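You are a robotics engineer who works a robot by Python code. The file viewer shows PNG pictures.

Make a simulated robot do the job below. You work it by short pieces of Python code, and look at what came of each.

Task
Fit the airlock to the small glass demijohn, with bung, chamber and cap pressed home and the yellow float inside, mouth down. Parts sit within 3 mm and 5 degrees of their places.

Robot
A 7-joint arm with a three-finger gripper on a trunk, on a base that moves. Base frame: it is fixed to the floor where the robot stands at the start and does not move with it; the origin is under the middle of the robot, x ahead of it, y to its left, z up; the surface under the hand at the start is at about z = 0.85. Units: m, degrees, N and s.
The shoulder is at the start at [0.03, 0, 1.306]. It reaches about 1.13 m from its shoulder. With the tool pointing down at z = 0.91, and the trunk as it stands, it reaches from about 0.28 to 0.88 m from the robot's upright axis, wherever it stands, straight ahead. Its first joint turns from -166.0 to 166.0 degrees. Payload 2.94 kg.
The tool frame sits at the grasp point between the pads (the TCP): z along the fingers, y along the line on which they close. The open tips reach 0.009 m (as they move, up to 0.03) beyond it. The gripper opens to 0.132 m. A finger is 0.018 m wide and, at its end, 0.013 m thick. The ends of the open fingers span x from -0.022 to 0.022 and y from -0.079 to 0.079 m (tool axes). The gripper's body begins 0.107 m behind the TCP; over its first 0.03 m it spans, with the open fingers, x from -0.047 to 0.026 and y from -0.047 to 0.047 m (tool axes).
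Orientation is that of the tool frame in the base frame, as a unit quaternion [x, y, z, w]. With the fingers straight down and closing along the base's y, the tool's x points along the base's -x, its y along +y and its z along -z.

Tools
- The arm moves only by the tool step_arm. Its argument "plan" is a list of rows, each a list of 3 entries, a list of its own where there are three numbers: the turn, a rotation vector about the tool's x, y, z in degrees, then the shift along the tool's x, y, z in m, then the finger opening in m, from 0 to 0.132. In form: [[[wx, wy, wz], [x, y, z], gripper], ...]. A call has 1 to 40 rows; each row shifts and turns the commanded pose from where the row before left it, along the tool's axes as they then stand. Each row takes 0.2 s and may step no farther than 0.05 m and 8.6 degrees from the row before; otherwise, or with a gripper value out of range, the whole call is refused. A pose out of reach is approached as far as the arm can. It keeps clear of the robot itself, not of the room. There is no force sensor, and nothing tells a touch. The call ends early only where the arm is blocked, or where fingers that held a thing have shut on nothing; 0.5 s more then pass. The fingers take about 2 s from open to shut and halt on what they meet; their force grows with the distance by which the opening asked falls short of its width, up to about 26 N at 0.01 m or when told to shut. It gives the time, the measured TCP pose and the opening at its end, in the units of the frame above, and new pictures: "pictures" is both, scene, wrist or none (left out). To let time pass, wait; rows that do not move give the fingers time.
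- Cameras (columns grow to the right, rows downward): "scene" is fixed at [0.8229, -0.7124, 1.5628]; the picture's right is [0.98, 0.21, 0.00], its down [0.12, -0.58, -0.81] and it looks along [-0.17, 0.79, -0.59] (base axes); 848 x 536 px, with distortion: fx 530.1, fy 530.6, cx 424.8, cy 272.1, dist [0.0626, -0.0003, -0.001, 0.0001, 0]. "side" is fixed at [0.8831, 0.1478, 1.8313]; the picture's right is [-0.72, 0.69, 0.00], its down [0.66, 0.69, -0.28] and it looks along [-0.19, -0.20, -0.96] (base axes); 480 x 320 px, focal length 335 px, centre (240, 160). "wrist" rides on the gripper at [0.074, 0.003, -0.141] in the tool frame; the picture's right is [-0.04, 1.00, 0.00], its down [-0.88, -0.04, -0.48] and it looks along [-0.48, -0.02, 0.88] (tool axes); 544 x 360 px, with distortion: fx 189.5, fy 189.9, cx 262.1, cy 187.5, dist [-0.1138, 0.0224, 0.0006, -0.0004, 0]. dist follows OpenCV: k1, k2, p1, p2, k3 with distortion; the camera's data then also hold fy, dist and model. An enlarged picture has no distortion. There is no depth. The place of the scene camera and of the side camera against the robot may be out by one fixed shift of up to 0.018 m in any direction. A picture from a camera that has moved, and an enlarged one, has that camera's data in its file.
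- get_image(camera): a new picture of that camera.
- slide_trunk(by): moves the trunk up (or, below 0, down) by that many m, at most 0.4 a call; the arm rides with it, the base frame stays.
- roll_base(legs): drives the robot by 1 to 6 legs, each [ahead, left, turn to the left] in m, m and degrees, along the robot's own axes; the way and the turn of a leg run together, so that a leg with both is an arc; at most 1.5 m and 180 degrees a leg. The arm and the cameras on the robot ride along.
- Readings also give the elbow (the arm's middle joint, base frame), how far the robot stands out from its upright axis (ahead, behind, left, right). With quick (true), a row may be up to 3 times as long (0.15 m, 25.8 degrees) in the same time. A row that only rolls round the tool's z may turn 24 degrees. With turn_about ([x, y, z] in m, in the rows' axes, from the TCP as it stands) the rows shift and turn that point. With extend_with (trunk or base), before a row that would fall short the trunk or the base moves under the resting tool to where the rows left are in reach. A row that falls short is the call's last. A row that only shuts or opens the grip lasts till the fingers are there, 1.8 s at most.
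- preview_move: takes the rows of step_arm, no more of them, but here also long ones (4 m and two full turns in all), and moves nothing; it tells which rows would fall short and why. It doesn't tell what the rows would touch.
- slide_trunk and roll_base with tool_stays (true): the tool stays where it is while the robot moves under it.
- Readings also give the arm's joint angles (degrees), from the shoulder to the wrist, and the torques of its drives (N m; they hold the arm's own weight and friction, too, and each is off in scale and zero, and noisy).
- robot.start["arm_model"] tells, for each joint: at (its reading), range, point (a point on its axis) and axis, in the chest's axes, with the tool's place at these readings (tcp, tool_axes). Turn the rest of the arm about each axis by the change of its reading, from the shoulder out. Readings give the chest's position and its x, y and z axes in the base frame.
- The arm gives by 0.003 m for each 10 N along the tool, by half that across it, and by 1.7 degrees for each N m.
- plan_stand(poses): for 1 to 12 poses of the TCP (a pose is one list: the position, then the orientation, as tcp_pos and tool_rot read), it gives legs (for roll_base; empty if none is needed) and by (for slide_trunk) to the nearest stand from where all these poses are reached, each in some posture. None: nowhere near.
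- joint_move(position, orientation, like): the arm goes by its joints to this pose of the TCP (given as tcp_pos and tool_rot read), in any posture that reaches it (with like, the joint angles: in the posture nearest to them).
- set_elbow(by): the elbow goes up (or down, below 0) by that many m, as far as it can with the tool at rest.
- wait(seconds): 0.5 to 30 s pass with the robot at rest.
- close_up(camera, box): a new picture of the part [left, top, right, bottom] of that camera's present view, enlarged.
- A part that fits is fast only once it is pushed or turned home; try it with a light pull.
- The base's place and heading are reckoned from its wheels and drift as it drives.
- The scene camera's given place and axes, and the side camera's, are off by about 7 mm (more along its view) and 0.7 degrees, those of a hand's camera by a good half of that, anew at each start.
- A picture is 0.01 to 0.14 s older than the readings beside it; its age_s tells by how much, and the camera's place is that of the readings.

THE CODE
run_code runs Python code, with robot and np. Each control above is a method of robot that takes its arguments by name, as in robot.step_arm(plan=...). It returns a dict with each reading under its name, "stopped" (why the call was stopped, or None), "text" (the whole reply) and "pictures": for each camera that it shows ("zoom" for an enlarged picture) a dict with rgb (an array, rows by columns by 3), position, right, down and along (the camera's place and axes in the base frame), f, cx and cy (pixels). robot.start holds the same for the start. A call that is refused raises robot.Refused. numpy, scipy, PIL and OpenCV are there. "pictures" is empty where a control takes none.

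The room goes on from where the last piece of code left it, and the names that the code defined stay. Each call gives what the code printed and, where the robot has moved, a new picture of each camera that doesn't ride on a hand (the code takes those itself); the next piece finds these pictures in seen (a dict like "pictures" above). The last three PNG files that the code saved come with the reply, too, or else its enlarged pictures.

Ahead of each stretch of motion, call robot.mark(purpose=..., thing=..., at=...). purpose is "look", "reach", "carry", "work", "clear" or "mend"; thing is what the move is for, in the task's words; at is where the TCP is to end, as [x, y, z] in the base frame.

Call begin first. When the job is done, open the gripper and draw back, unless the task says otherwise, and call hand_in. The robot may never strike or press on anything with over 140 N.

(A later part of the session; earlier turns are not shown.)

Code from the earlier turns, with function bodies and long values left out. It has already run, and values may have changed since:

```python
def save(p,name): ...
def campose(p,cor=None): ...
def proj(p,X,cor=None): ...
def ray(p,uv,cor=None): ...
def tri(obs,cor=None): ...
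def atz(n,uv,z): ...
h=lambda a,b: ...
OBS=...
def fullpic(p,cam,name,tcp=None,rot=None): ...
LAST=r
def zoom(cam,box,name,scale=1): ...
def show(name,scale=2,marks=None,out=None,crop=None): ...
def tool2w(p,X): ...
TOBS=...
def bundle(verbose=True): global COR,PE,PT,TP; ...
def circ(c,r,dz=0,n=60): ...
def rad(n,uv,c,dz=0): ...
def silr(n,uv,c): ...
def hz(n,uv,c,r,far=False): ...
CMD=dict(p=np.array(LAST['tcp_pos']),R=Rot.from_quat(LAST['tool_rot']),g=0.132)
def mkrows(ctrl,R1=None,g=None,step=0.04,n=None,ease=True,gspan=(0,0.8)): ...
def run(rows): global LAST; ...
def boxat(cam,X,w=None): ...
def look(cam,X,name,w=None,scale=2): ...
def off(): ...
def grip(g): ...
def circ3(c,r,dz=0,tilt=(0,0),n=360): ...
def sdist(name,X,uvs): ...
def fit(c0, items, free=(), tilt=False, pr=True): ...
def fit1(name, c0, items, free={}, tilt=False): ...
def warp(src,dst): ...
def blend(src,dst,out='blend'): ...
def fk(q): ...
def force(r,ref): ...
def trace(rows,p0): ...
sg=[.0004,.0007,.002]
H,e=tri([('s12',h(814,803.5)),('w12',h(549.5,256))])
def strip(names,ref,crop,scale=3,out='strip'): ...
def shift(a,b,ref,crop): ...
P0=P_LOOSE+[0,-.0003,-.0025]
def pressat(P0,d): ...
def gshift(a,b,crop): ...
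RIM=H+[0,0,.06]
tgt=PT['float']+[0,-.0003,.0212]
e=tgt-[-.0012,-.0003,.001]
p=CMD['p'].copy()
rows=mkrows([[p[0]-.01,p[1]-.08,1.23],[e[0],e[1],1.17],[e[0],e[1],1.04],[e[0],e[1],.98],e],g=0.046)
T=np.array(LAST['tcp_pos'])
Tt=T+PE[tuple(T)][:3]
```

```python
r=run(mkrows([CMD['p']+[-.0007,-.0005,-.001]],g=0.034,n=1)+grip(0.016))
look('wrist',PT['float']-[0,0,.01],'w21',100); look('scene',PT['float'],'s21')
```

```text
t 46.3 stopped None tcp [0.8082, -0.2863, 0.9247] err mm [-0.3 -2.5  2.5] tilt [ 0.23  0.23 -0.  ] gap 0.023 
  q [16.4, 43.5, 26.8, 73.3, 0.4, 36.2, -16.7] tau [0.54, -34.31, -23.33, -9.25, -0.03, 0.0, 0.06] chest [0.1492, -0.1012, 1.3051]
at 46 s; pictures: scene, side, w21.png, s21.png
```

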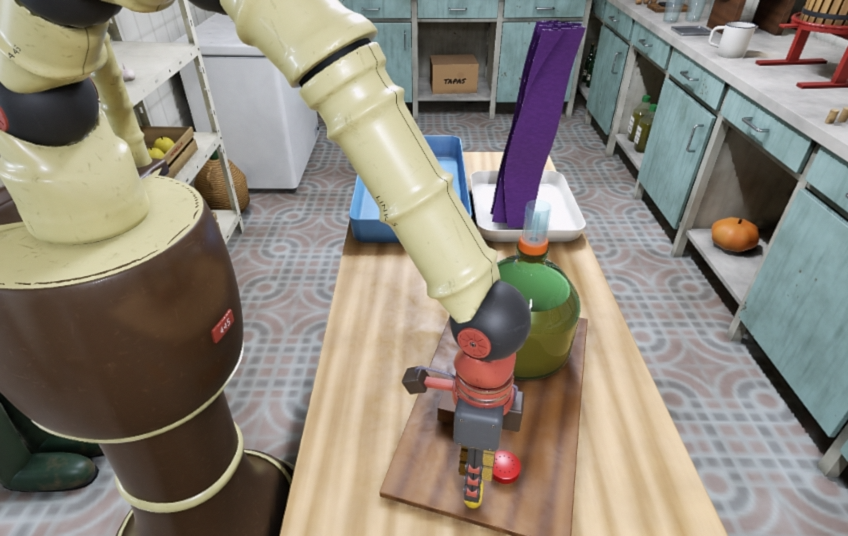

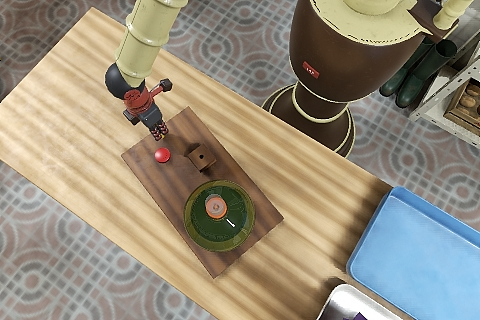

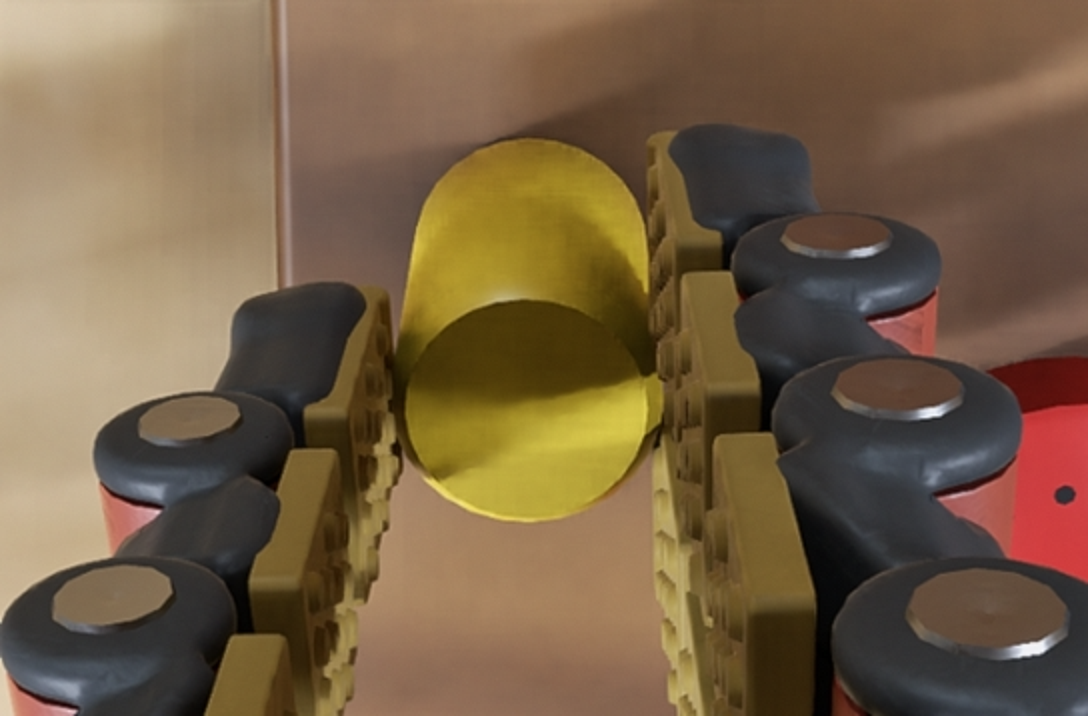

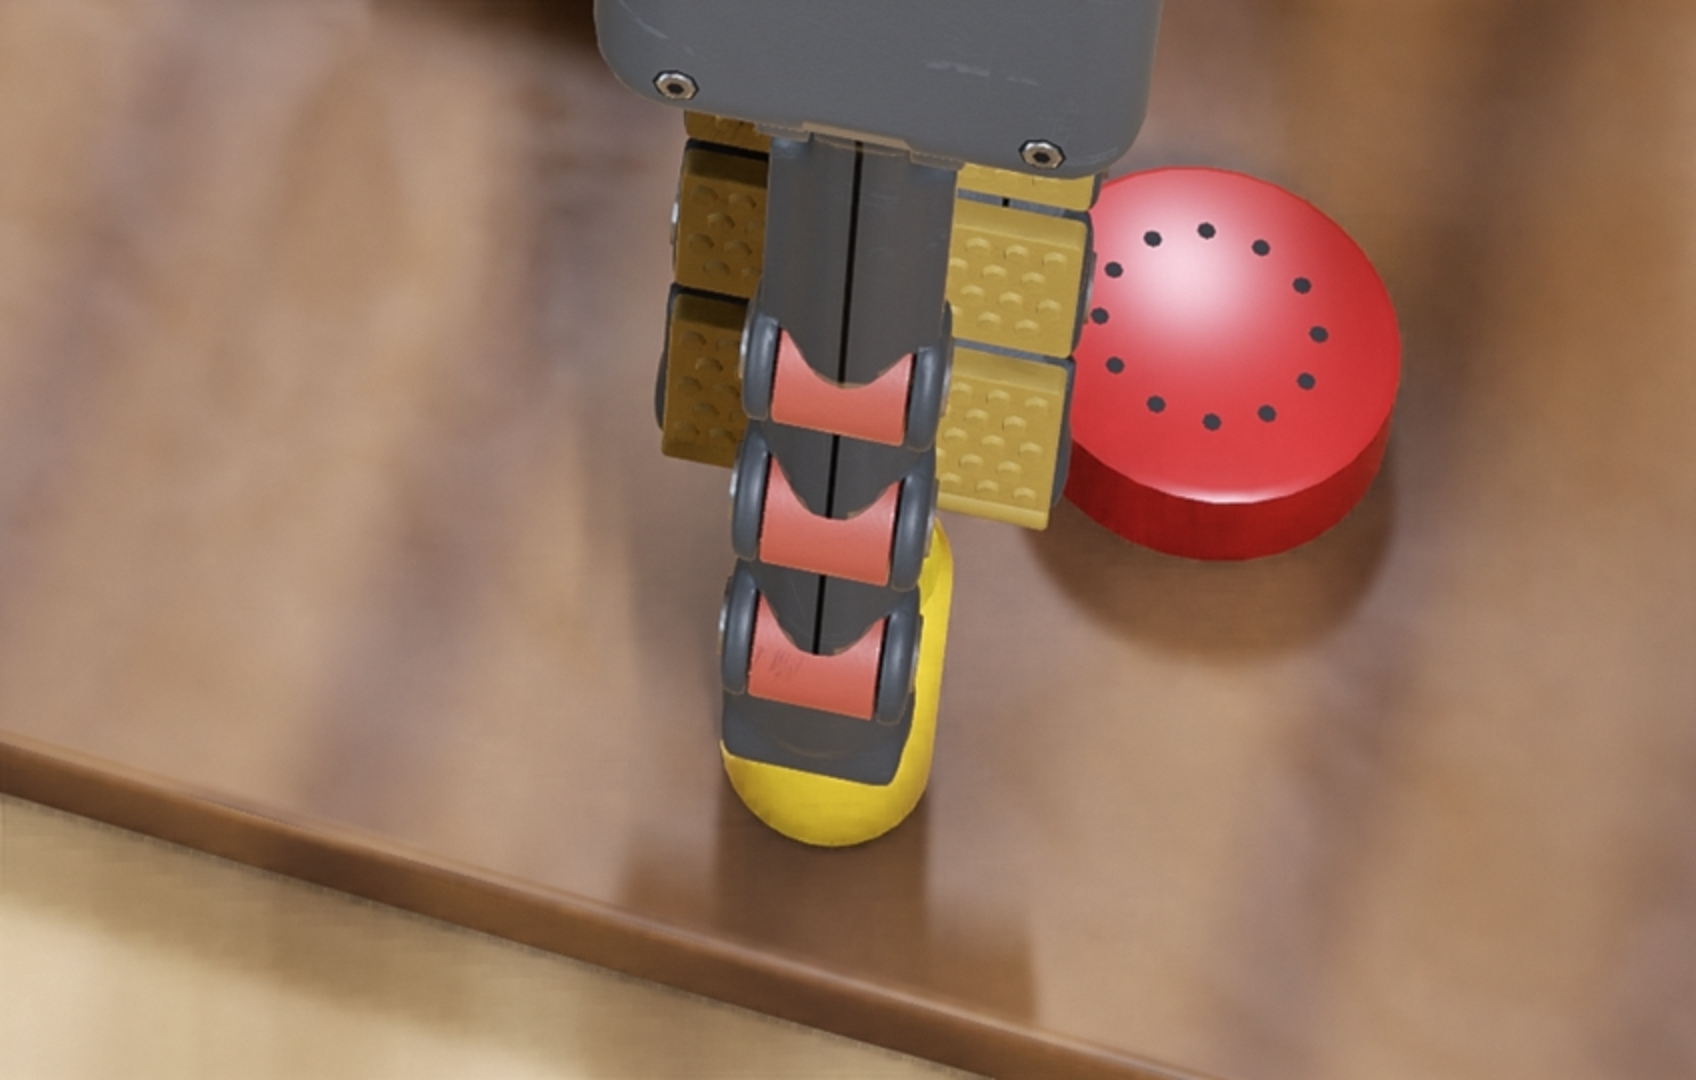

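```python
p=CMD['p'].copy()
tgt=np.array([0.8476,0.0331,1.224]); e=np.array([0.8485,0.0345,1.2215])
rows=mkrows([[p[0],p[1],1.06],[p[0]+.008,p[1]+.05,1.27],[e[0],e[1]-.005,1.30],e])
print(trace(rows,p))
robot.mark(purpose='carry',thing='yellow float',at=tgt.tolist())
r=run(rows)
look('wrist',PT['rim2']+[0,0,.01],'w22',100)
look('scene',PT['rim2']+[0,0,.005],'s22')
```

```text
[[ 0.8085 -0.2838  0.9348]
 [ 0.8086 -0.2831  0.9601]
 [ 0.809  -0.2809  0.998 ]
 [ 0.8096 -0.2765  1.0356]
 [ 0.8106 -0.2696  1.0729]
 [ 0.8121 -0.2594  1.1094]
 [ 0.814  -0.2451  1.1444]
 [ 0.8166 -0.2261  1.1771]
 [ 0.8198 -0.2019  1.2061]
 [ 0.8235 -0.1731  1.2304]
 [ 0.8275 -0.1407  1.2496]
 [ 0.8319 -0.1058  1.2638]
 [ 0.8364 -0.0693  1.2728]
 [ 0.8409 -0.0318  1.275 ]
 [ 0.8452  0.0047  1.2664]
 [ 0.8477  0.026   1.2483]
 [ 0.8484  0.0332  1.2309]
 [ 0.8485  0.0345  1.2215]]
t 51.1 stopped None tcp [0.8472, 0.0329, 1.2241] err mm [-1.3 -1.6  2.6] tilt [ 0.11  0.11 -0.  ] gap 0.023 
  q [-10.9, 28.1, 15.7, 71.5, 0.3, 64.4, 10.9] tau [1.01, -31.46, -24.84, -13.33, 0.01, 0.05, 0.03] chest [0.1492, -0.0976, 1.3047]
at 51 s; pictures: scene, side, w22.png, s22.png
```

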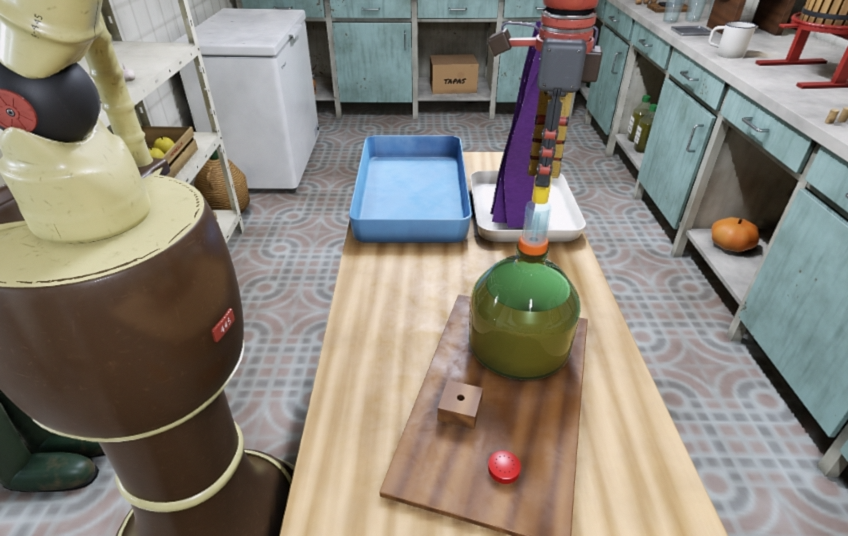

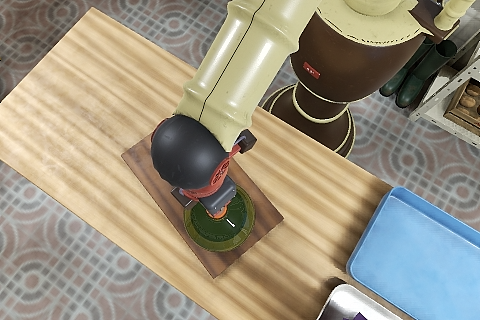

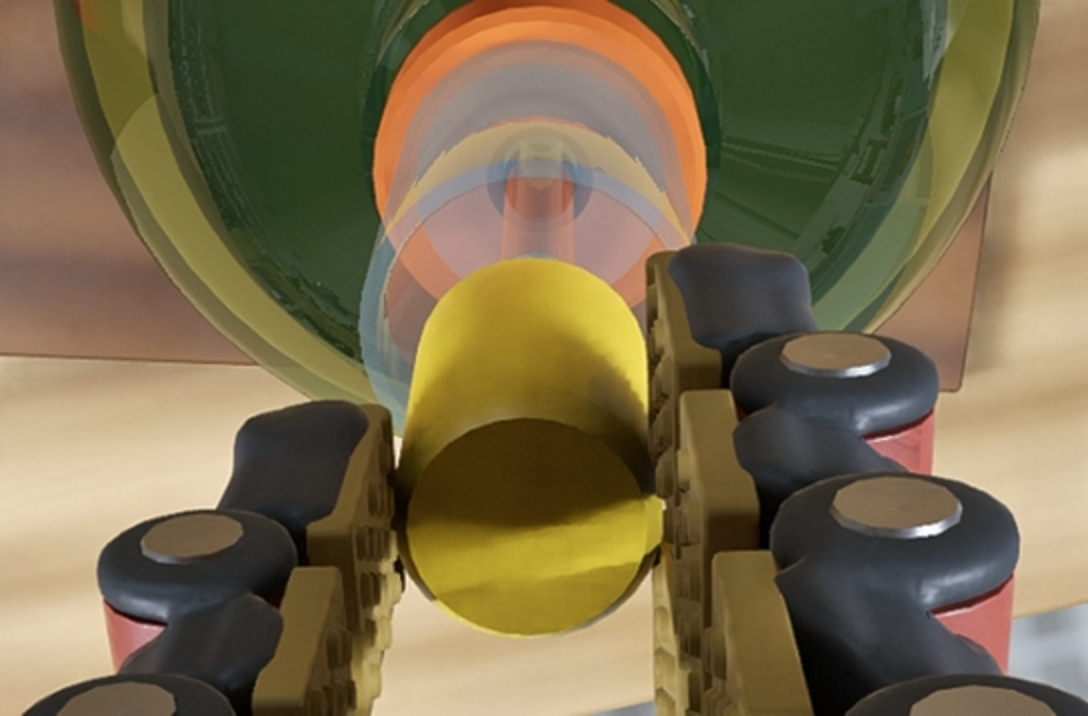

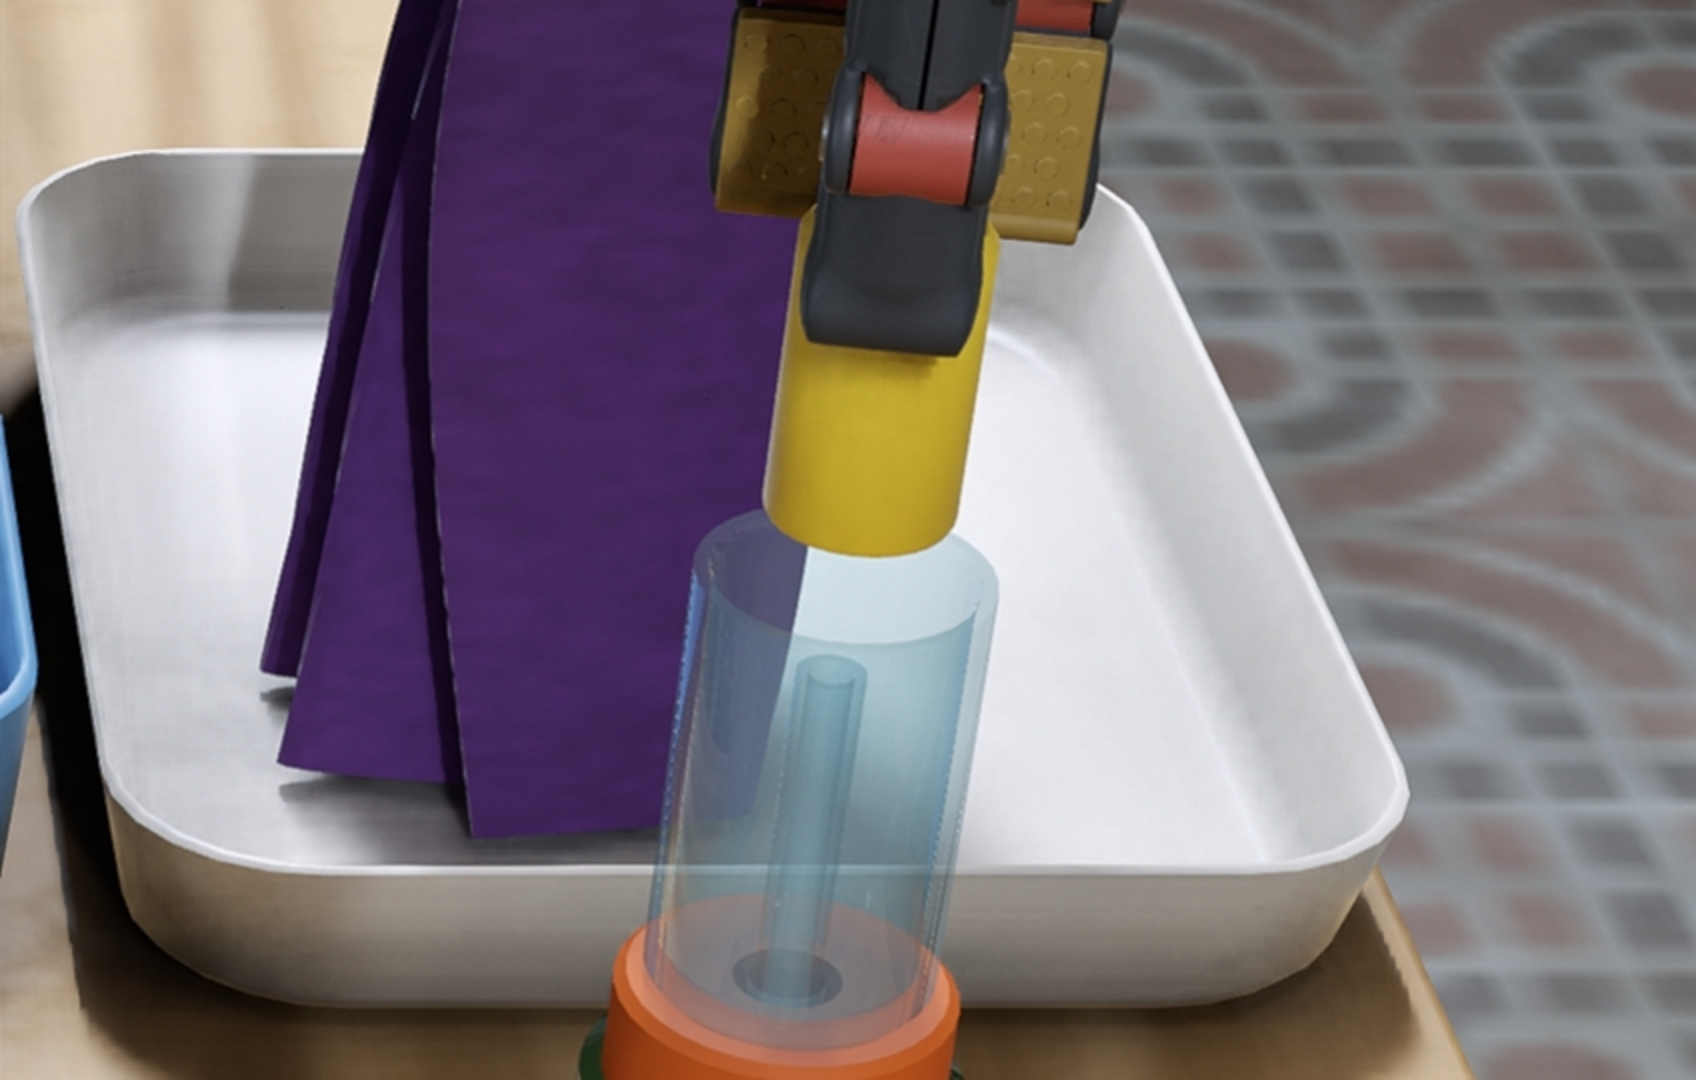

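```python
T=np.array(LAST['tcp_pos'])
H2,e=tri([('s22',h(787,977)),('w22',h(540,180))]); print(H2,e)
RM=fit(PT['rim2'],[('s22',[(.0187,0)],[(693,565),(998,586),(861,645),(736,518),(961,540)]),('w22',[(.0187,0)],[(359,325),(385,240),(450,180),(538,159),(625,181),(690,240)])])
FL=fit(T-[0,0,.021],[('s22',[('r',-.002),('r','h')],[(797,240),(780,370),(763,495),(998,250),(978,390),(959,515),(865,557),(800,541),(925,548)]),
 ('w22',[('r',-.002),('r','h')],[(533,257),(460,285),(610,289),(415,350),(401,450),(646,350)]),
 ('w22',[('rt',0)],[(408,527),(645,528),(527,418),(527,637)])],dict(r=.012,h=-.04,rt=.0105))
print((RM-FL)*1e3,(H2-FL)*1e3,(FL-T)*1e3)
mk=[(circ(FL,.012,-.04),(255,0,0)),(circ(RM,.0187),(255,0,0)),(circ(FL,.0045,RM[2]-.014-FL[2],24),(0,0,255)),(circ(FL,.0187,RM[2]-FL[2]),(0,0,255))]
show('w22',4,mk,crop=(150,30,400,330)); show('s22',4,mk,crop=(320,150,530,400))
```

```text
[0.8477 0.0324 1.0938] [np.float64(1.5655310278805617e-05), np.float64(1.5655310278510714e-05)]
c [0.8474 0.0326 1.1536] tilt [-0. -0.] {} rms 1.03
c [0.8481 0.0323 1.2025] tilt [-0. -0.] {'r': 11.92, 'h': -39.3, 'rt': 10.37} rms 0.74
[ -0.6965   0.311  -48.807 ] [  -0.4021    0.0919 -108.6944] [  0.8742  -0.6352 -21.6484]
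at 51 s; pictures: w22.png, s22.png
```

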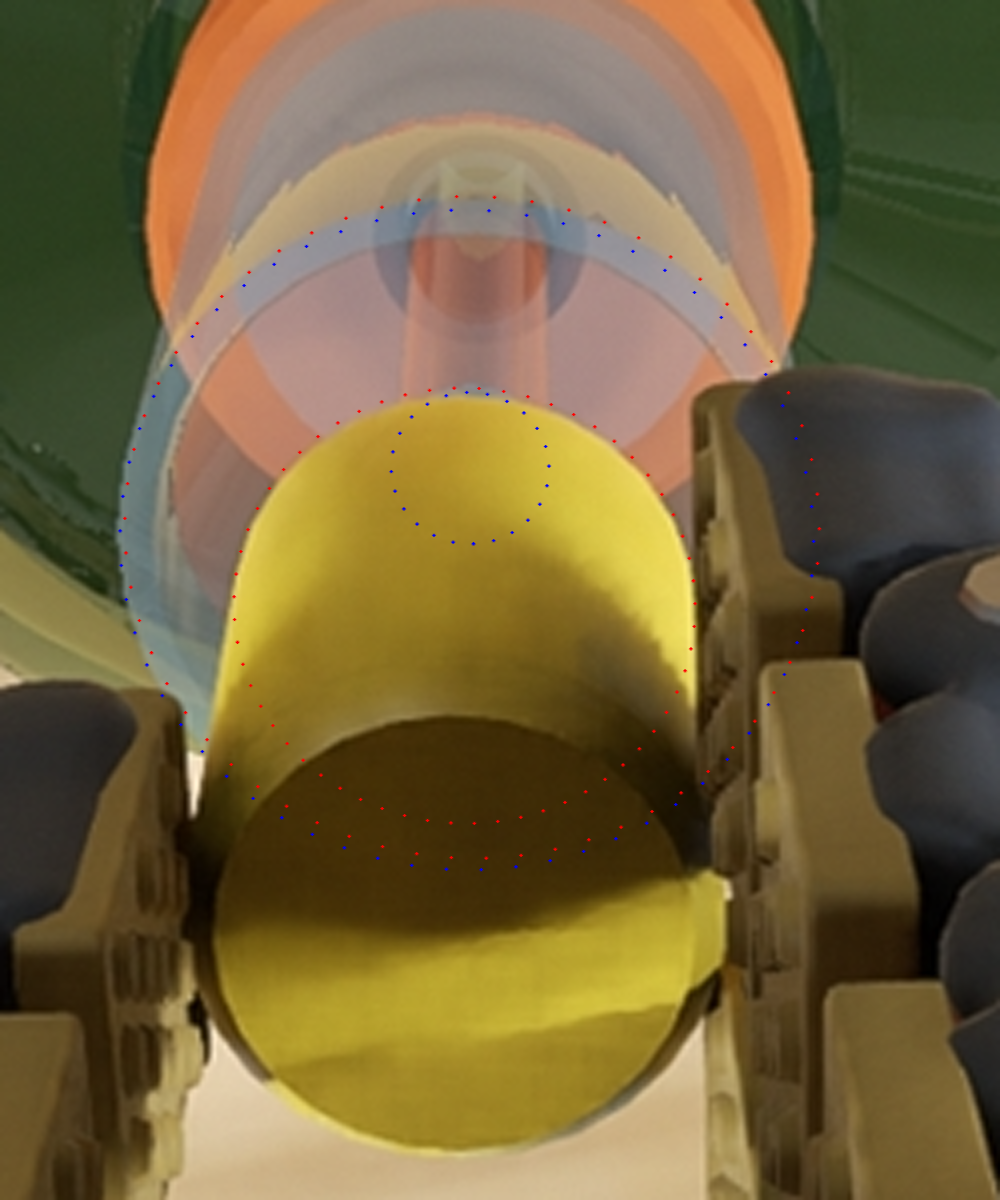

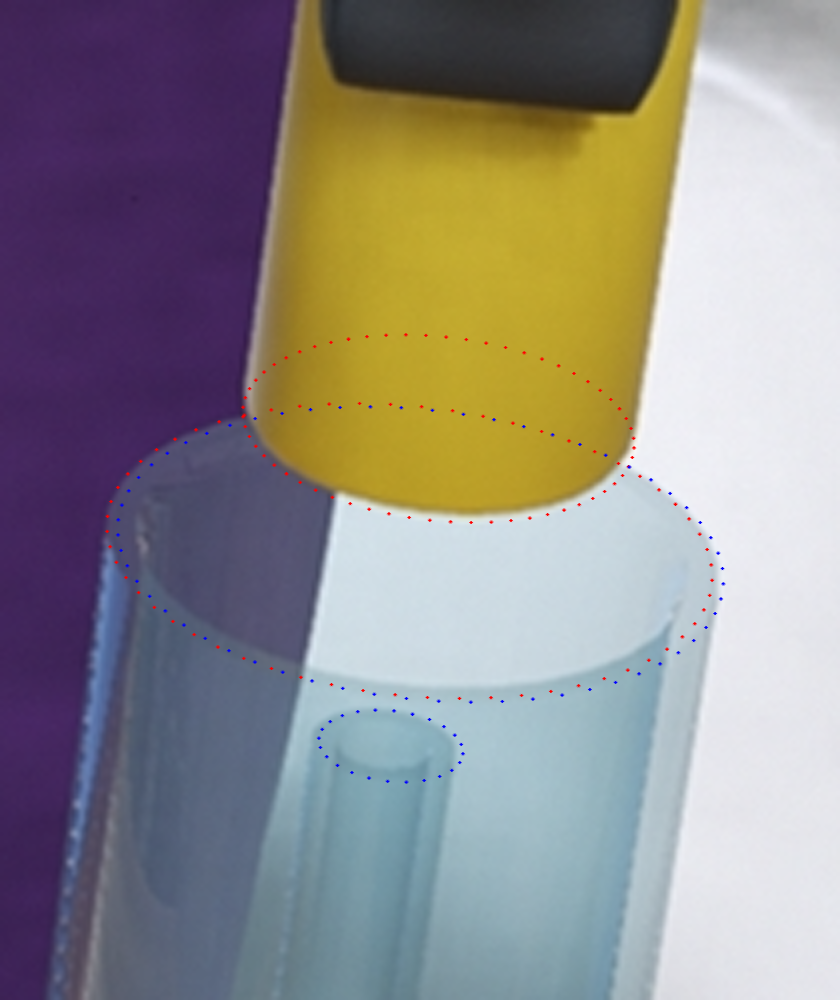

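```python
REF=LAST; OFF=off(); p=CMD['p'].copy()
d=np.array([-0.0004,0.0002,-0.038])
robot.mark(purpose='carry',thing='yellow float',at=(T+d).tolist())
r=run(mkrows([p+d*[1,1,.3],p+d],step=0.01))
print(force(r,REF),(off()-OFF)*1e3)
SB=boxat('scene',PT['rim2']-[0,0,.02]); 
zoom('scene',SB,'s23',2); look('wrist',PT['rim2']-[0,0,.01],'w23',100)
```

```text
t 52.7 stopped None tcp [0.8475, 0.0321, 1.1858] err mm [-0.6 -2.6  2.3] tilt [ 0.11  0.23 -0.  ] gap 0.023 
  q [-10.9, 29.2, 17.5, 72.6, 0.3, 60.5, 10.9] tau [0.7, -32.69, -24.75, -12.46, 0.0, -0.11, 0.06] chest [0.1494, -0.0976, 1.3047]
[ 0.1  0.1 -0.2] [ 0.7 -1.  -0.3]
at 53 s; pictures: scene, side, s23.png, w23.png
```

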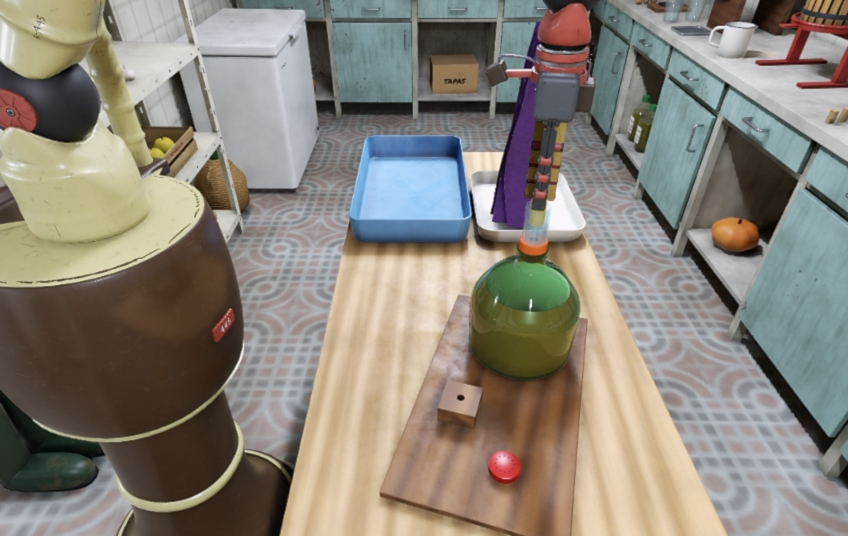

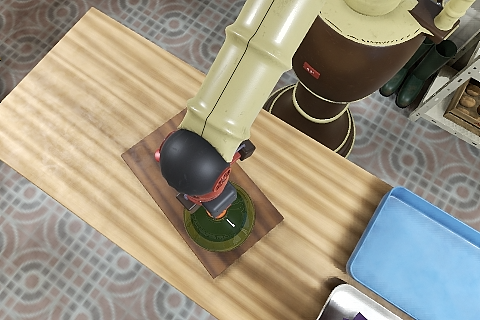

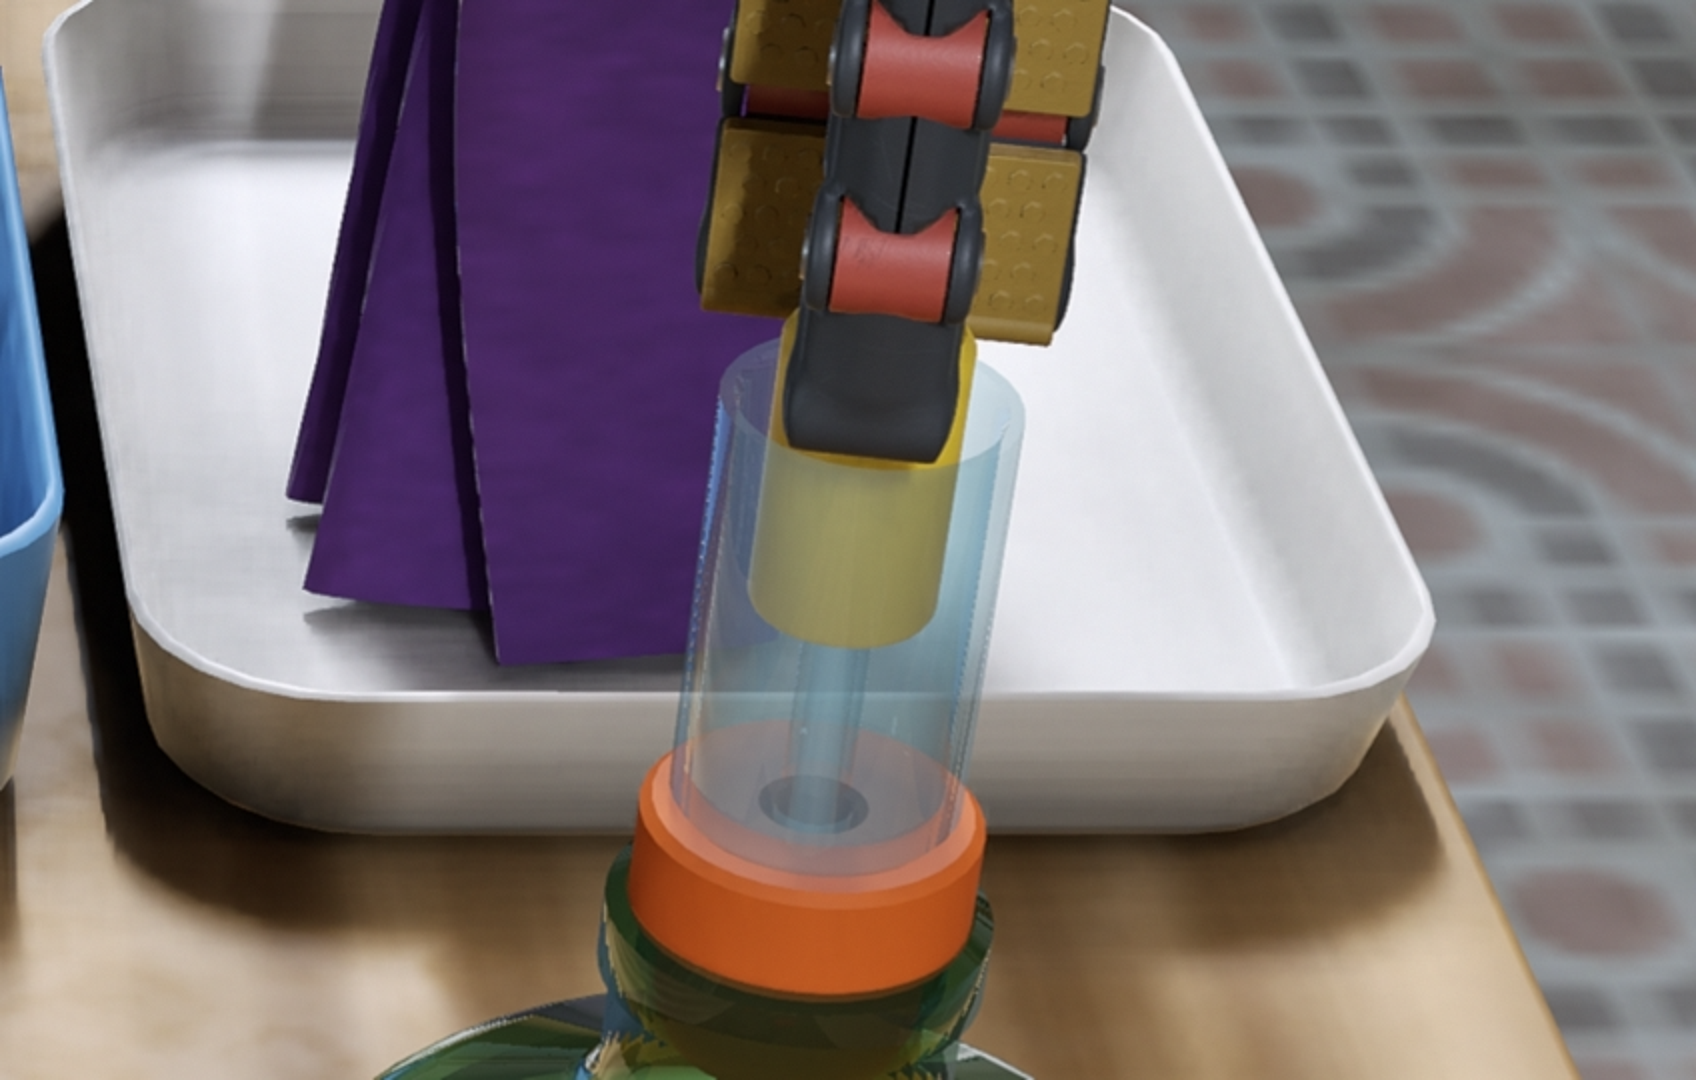

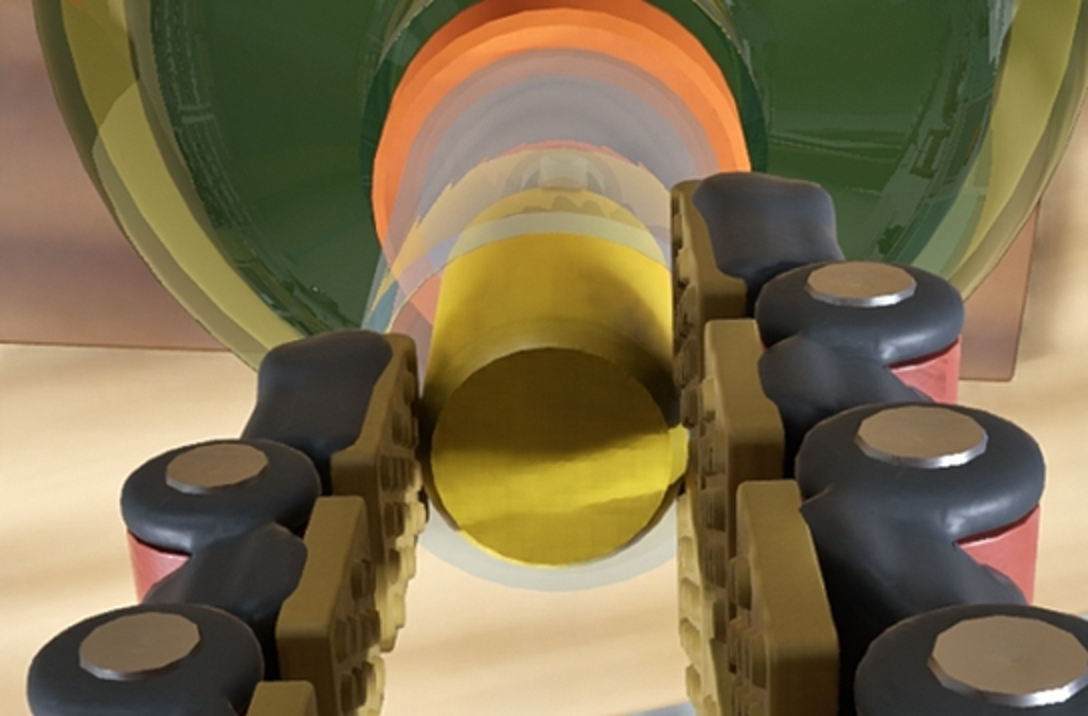

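```python
P_FL=CMD['p'].copy()
robot.mark(purpose='clear',thing='yellow float',at=[0.8475,0.033,1.21])
r=run(grip(0.021)+grip(0.026)+grip(0.030)+mkrows([P_FL+[0,0,.024]],g=0.045,step=0.03))
zoom('scene',SB,'s24',2); look('wrist',PT['rim2']-[0,0,.02],'w24',100)
```

```text
t 54.4 stopped None tcp [0.8471, 0.0327, 1.2109] err mm [-1.  -2.   3.4] tilt [0.   0.11 0.  ] gap 0.0444 
  q [-10.9, 29.6, 13.5, 74.0, 0.1, 62.6, 11.0] tau [0.27, -32.49, -24.25, -12.71, -0.03, -0.13, 0.11] chest [0.1495, -0.0976, 1.3047]
at 54 s; pictures: scene, side, s24.png, w24.png
```

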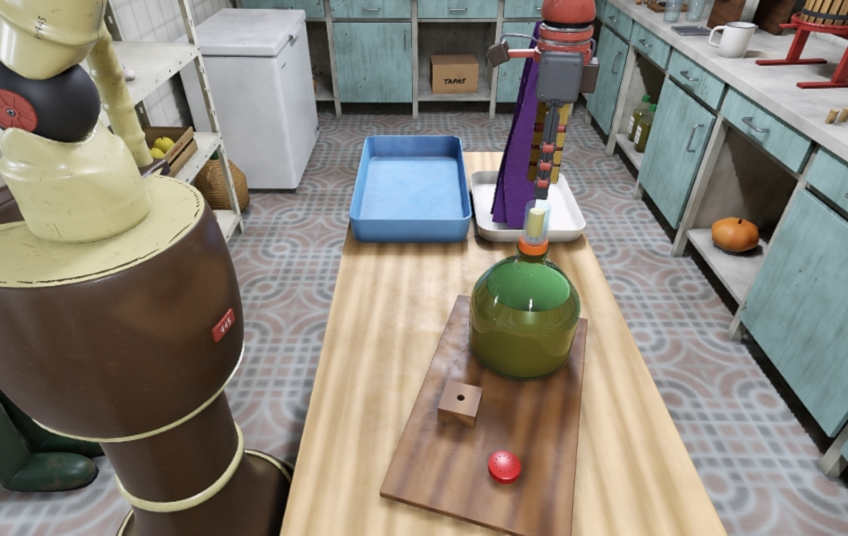

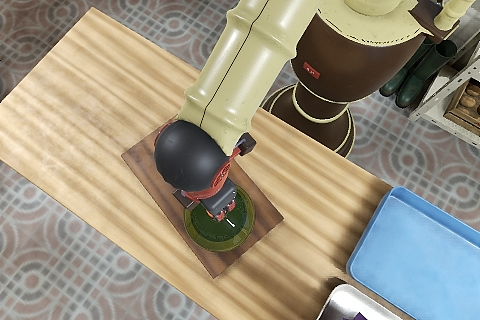

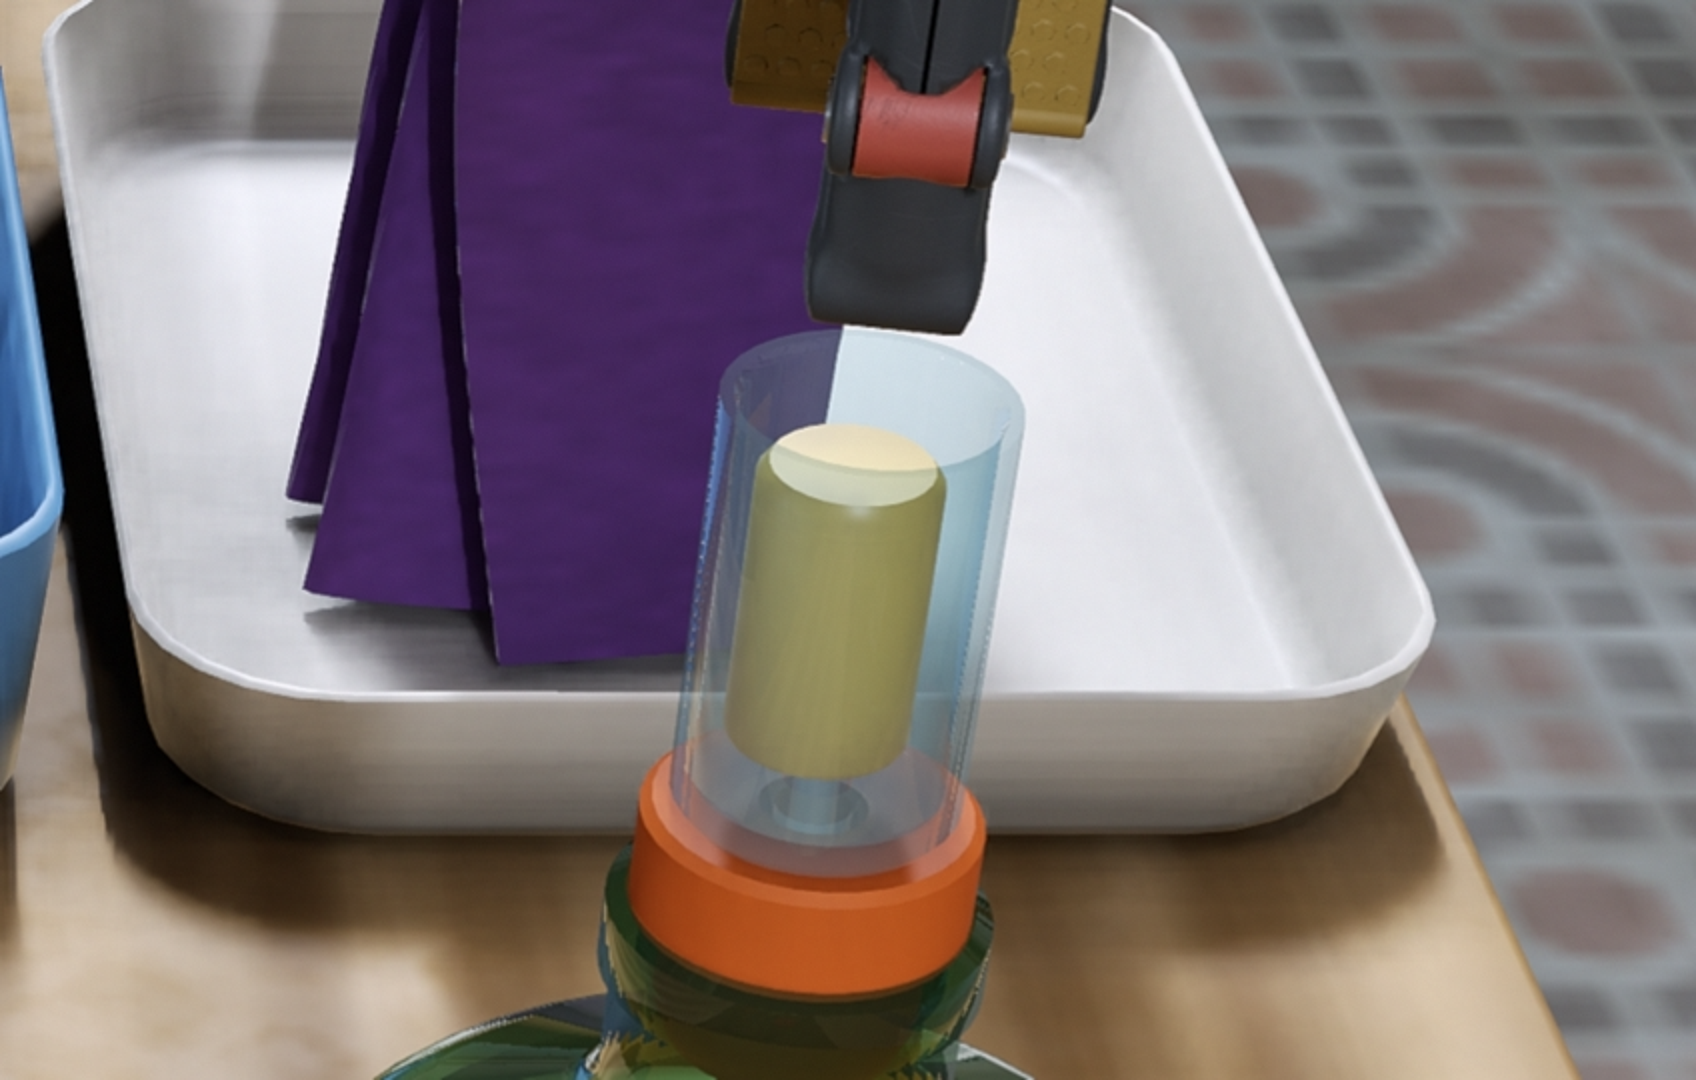

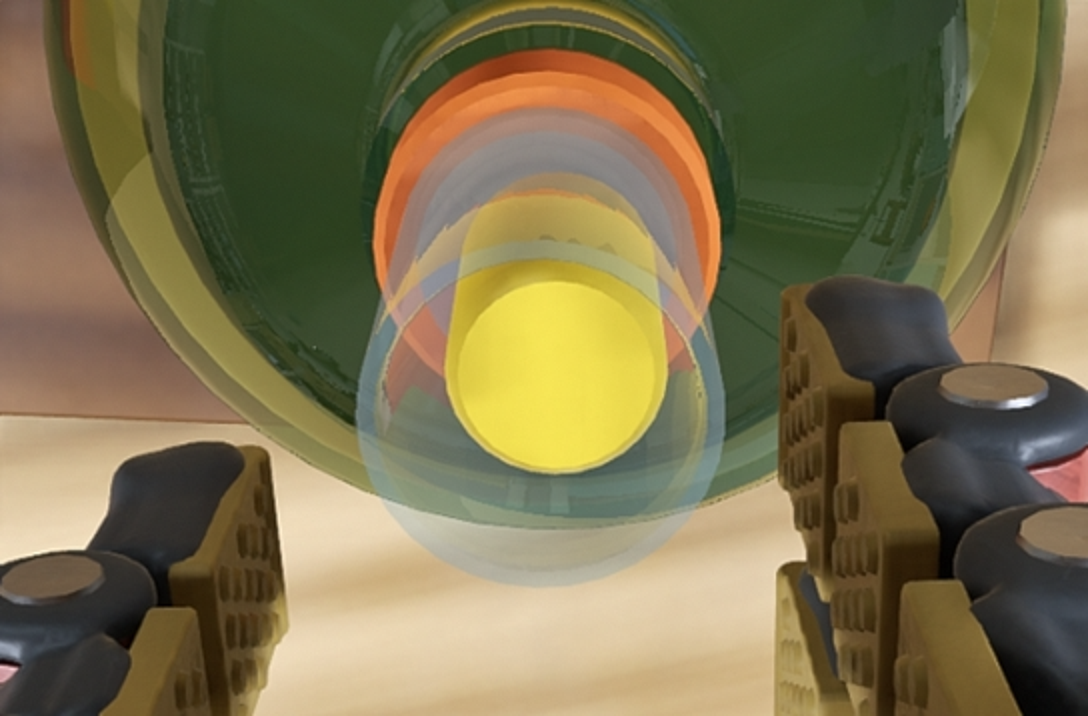

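```python
RM=fit(PT['rim2'],[('s24',[(.0187,0)],[(720,390),(1025,412),(888,472),(763,344),(988,366),(860,329)]),('w24',[(.0187,0)],[(357,415),(725,415),(541,239),(541,587)])])
FL=fit(RM-[0,0,.01],[('s24',[('r',-.002),('r','h')],[(755,470),(740,600),(725,715),(946,485),(928,610),(910,735),(820,779)]),
 ('s24',[('rt',0)],[(770,460),(938,470),(850,423),(858,506)]),
 ('w24',[('r',-.002),('r','h')],[(558,172),(461,255),(445,370),(653,250),(668,370)]),
 ('w24',[('rt',0)],[(458,376),(655,376),(556,281),(556,470)])],dict(r=.012,h=-.04,rt=.0105),tilt=True)
print((FL-RM)*1e3)
```

```text
c [0.8472 0.0335 1.1533] tilt [-0. -0.] {} rms 1.74
c [0.8463 0.035  1.1431] tilt [-0.15 -0.48] {'r': 12.02, 'h': -39.64, 'rt': 10.54} rms 1.27
[ -0.8438   1.509  -10.1867]
at 54 s; pictures: none, as the robot has not moved
```

```python
print(PT['cap'])
tgt=PT['cap']+[0,-.0002,.020]; e=tgt-[-.0005,-.0002,.0015]
p=CMD['p'].copy()
rows=mkrows([[p[0],p[1]-.08,1.23],[e[0],e[1],1.17],[e[0],e[1],1.03],[e[0],e[1],.96],e],g=0.066,gspan=(0,.5))
print(trace(rows,p))
robot.mark(purpose='reach',thing='cap',at=tgt.tolist())
r=run(rows)
look('wrist',PT['cap'],'w25',120)
look('scene',PT['cap'],'s25')
look('side',PT['rim2'],'d25',scale=3)
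```

```text
[ 0.8456 -0.228   0.8754]
[[ 0.8481  0.0225  1.2105]
 [ 0.848  -0.0025  1.2143]
 [ 0.8479 -0.0403  1.2147]
 [ 0.8476 -0.0777  1.2094]
 [ 0.8473 -0.1141  1.1992]
 [ 0.847  -0.1487  1.184 ]
 [ 0.8466 -0.1803  1.1633]
 [ 0.8464 -0.206   1.1357]
 [ 0.8462 -0.2218  1.1015]
 [ 0.8461 -0.2275  1.0642]
 [ 0.8461 -0.228   1.0263]
 [ 0.8461 -0.228   0.9885]
 [ 0.8461 -0.228   0.9507]
 [ 0.8461 -0.228   0.9223]
 [ 0.8461 -0.228   0.9034]
 [ 0.8461 -0.228   0.8939]]
t 58.7 stopped None tcp [0.8455, -0.2286, 0.8963] err mm [-0.6 -0.6  2.4] tilt [ 0.11 -0.    0.11] gap 0.0661 
  q [11.0, 49.4, 24.6, 68.9, 0.2, 36.8, -11.1] tau [0.49, -36.27, -23.34, -9.16, -0.09, -0.11, 0.07] chest [0.15, -0.1006, 1.3053]
at 59 s; pictures: scene, side, w25.png, s25.png, d25.png
```

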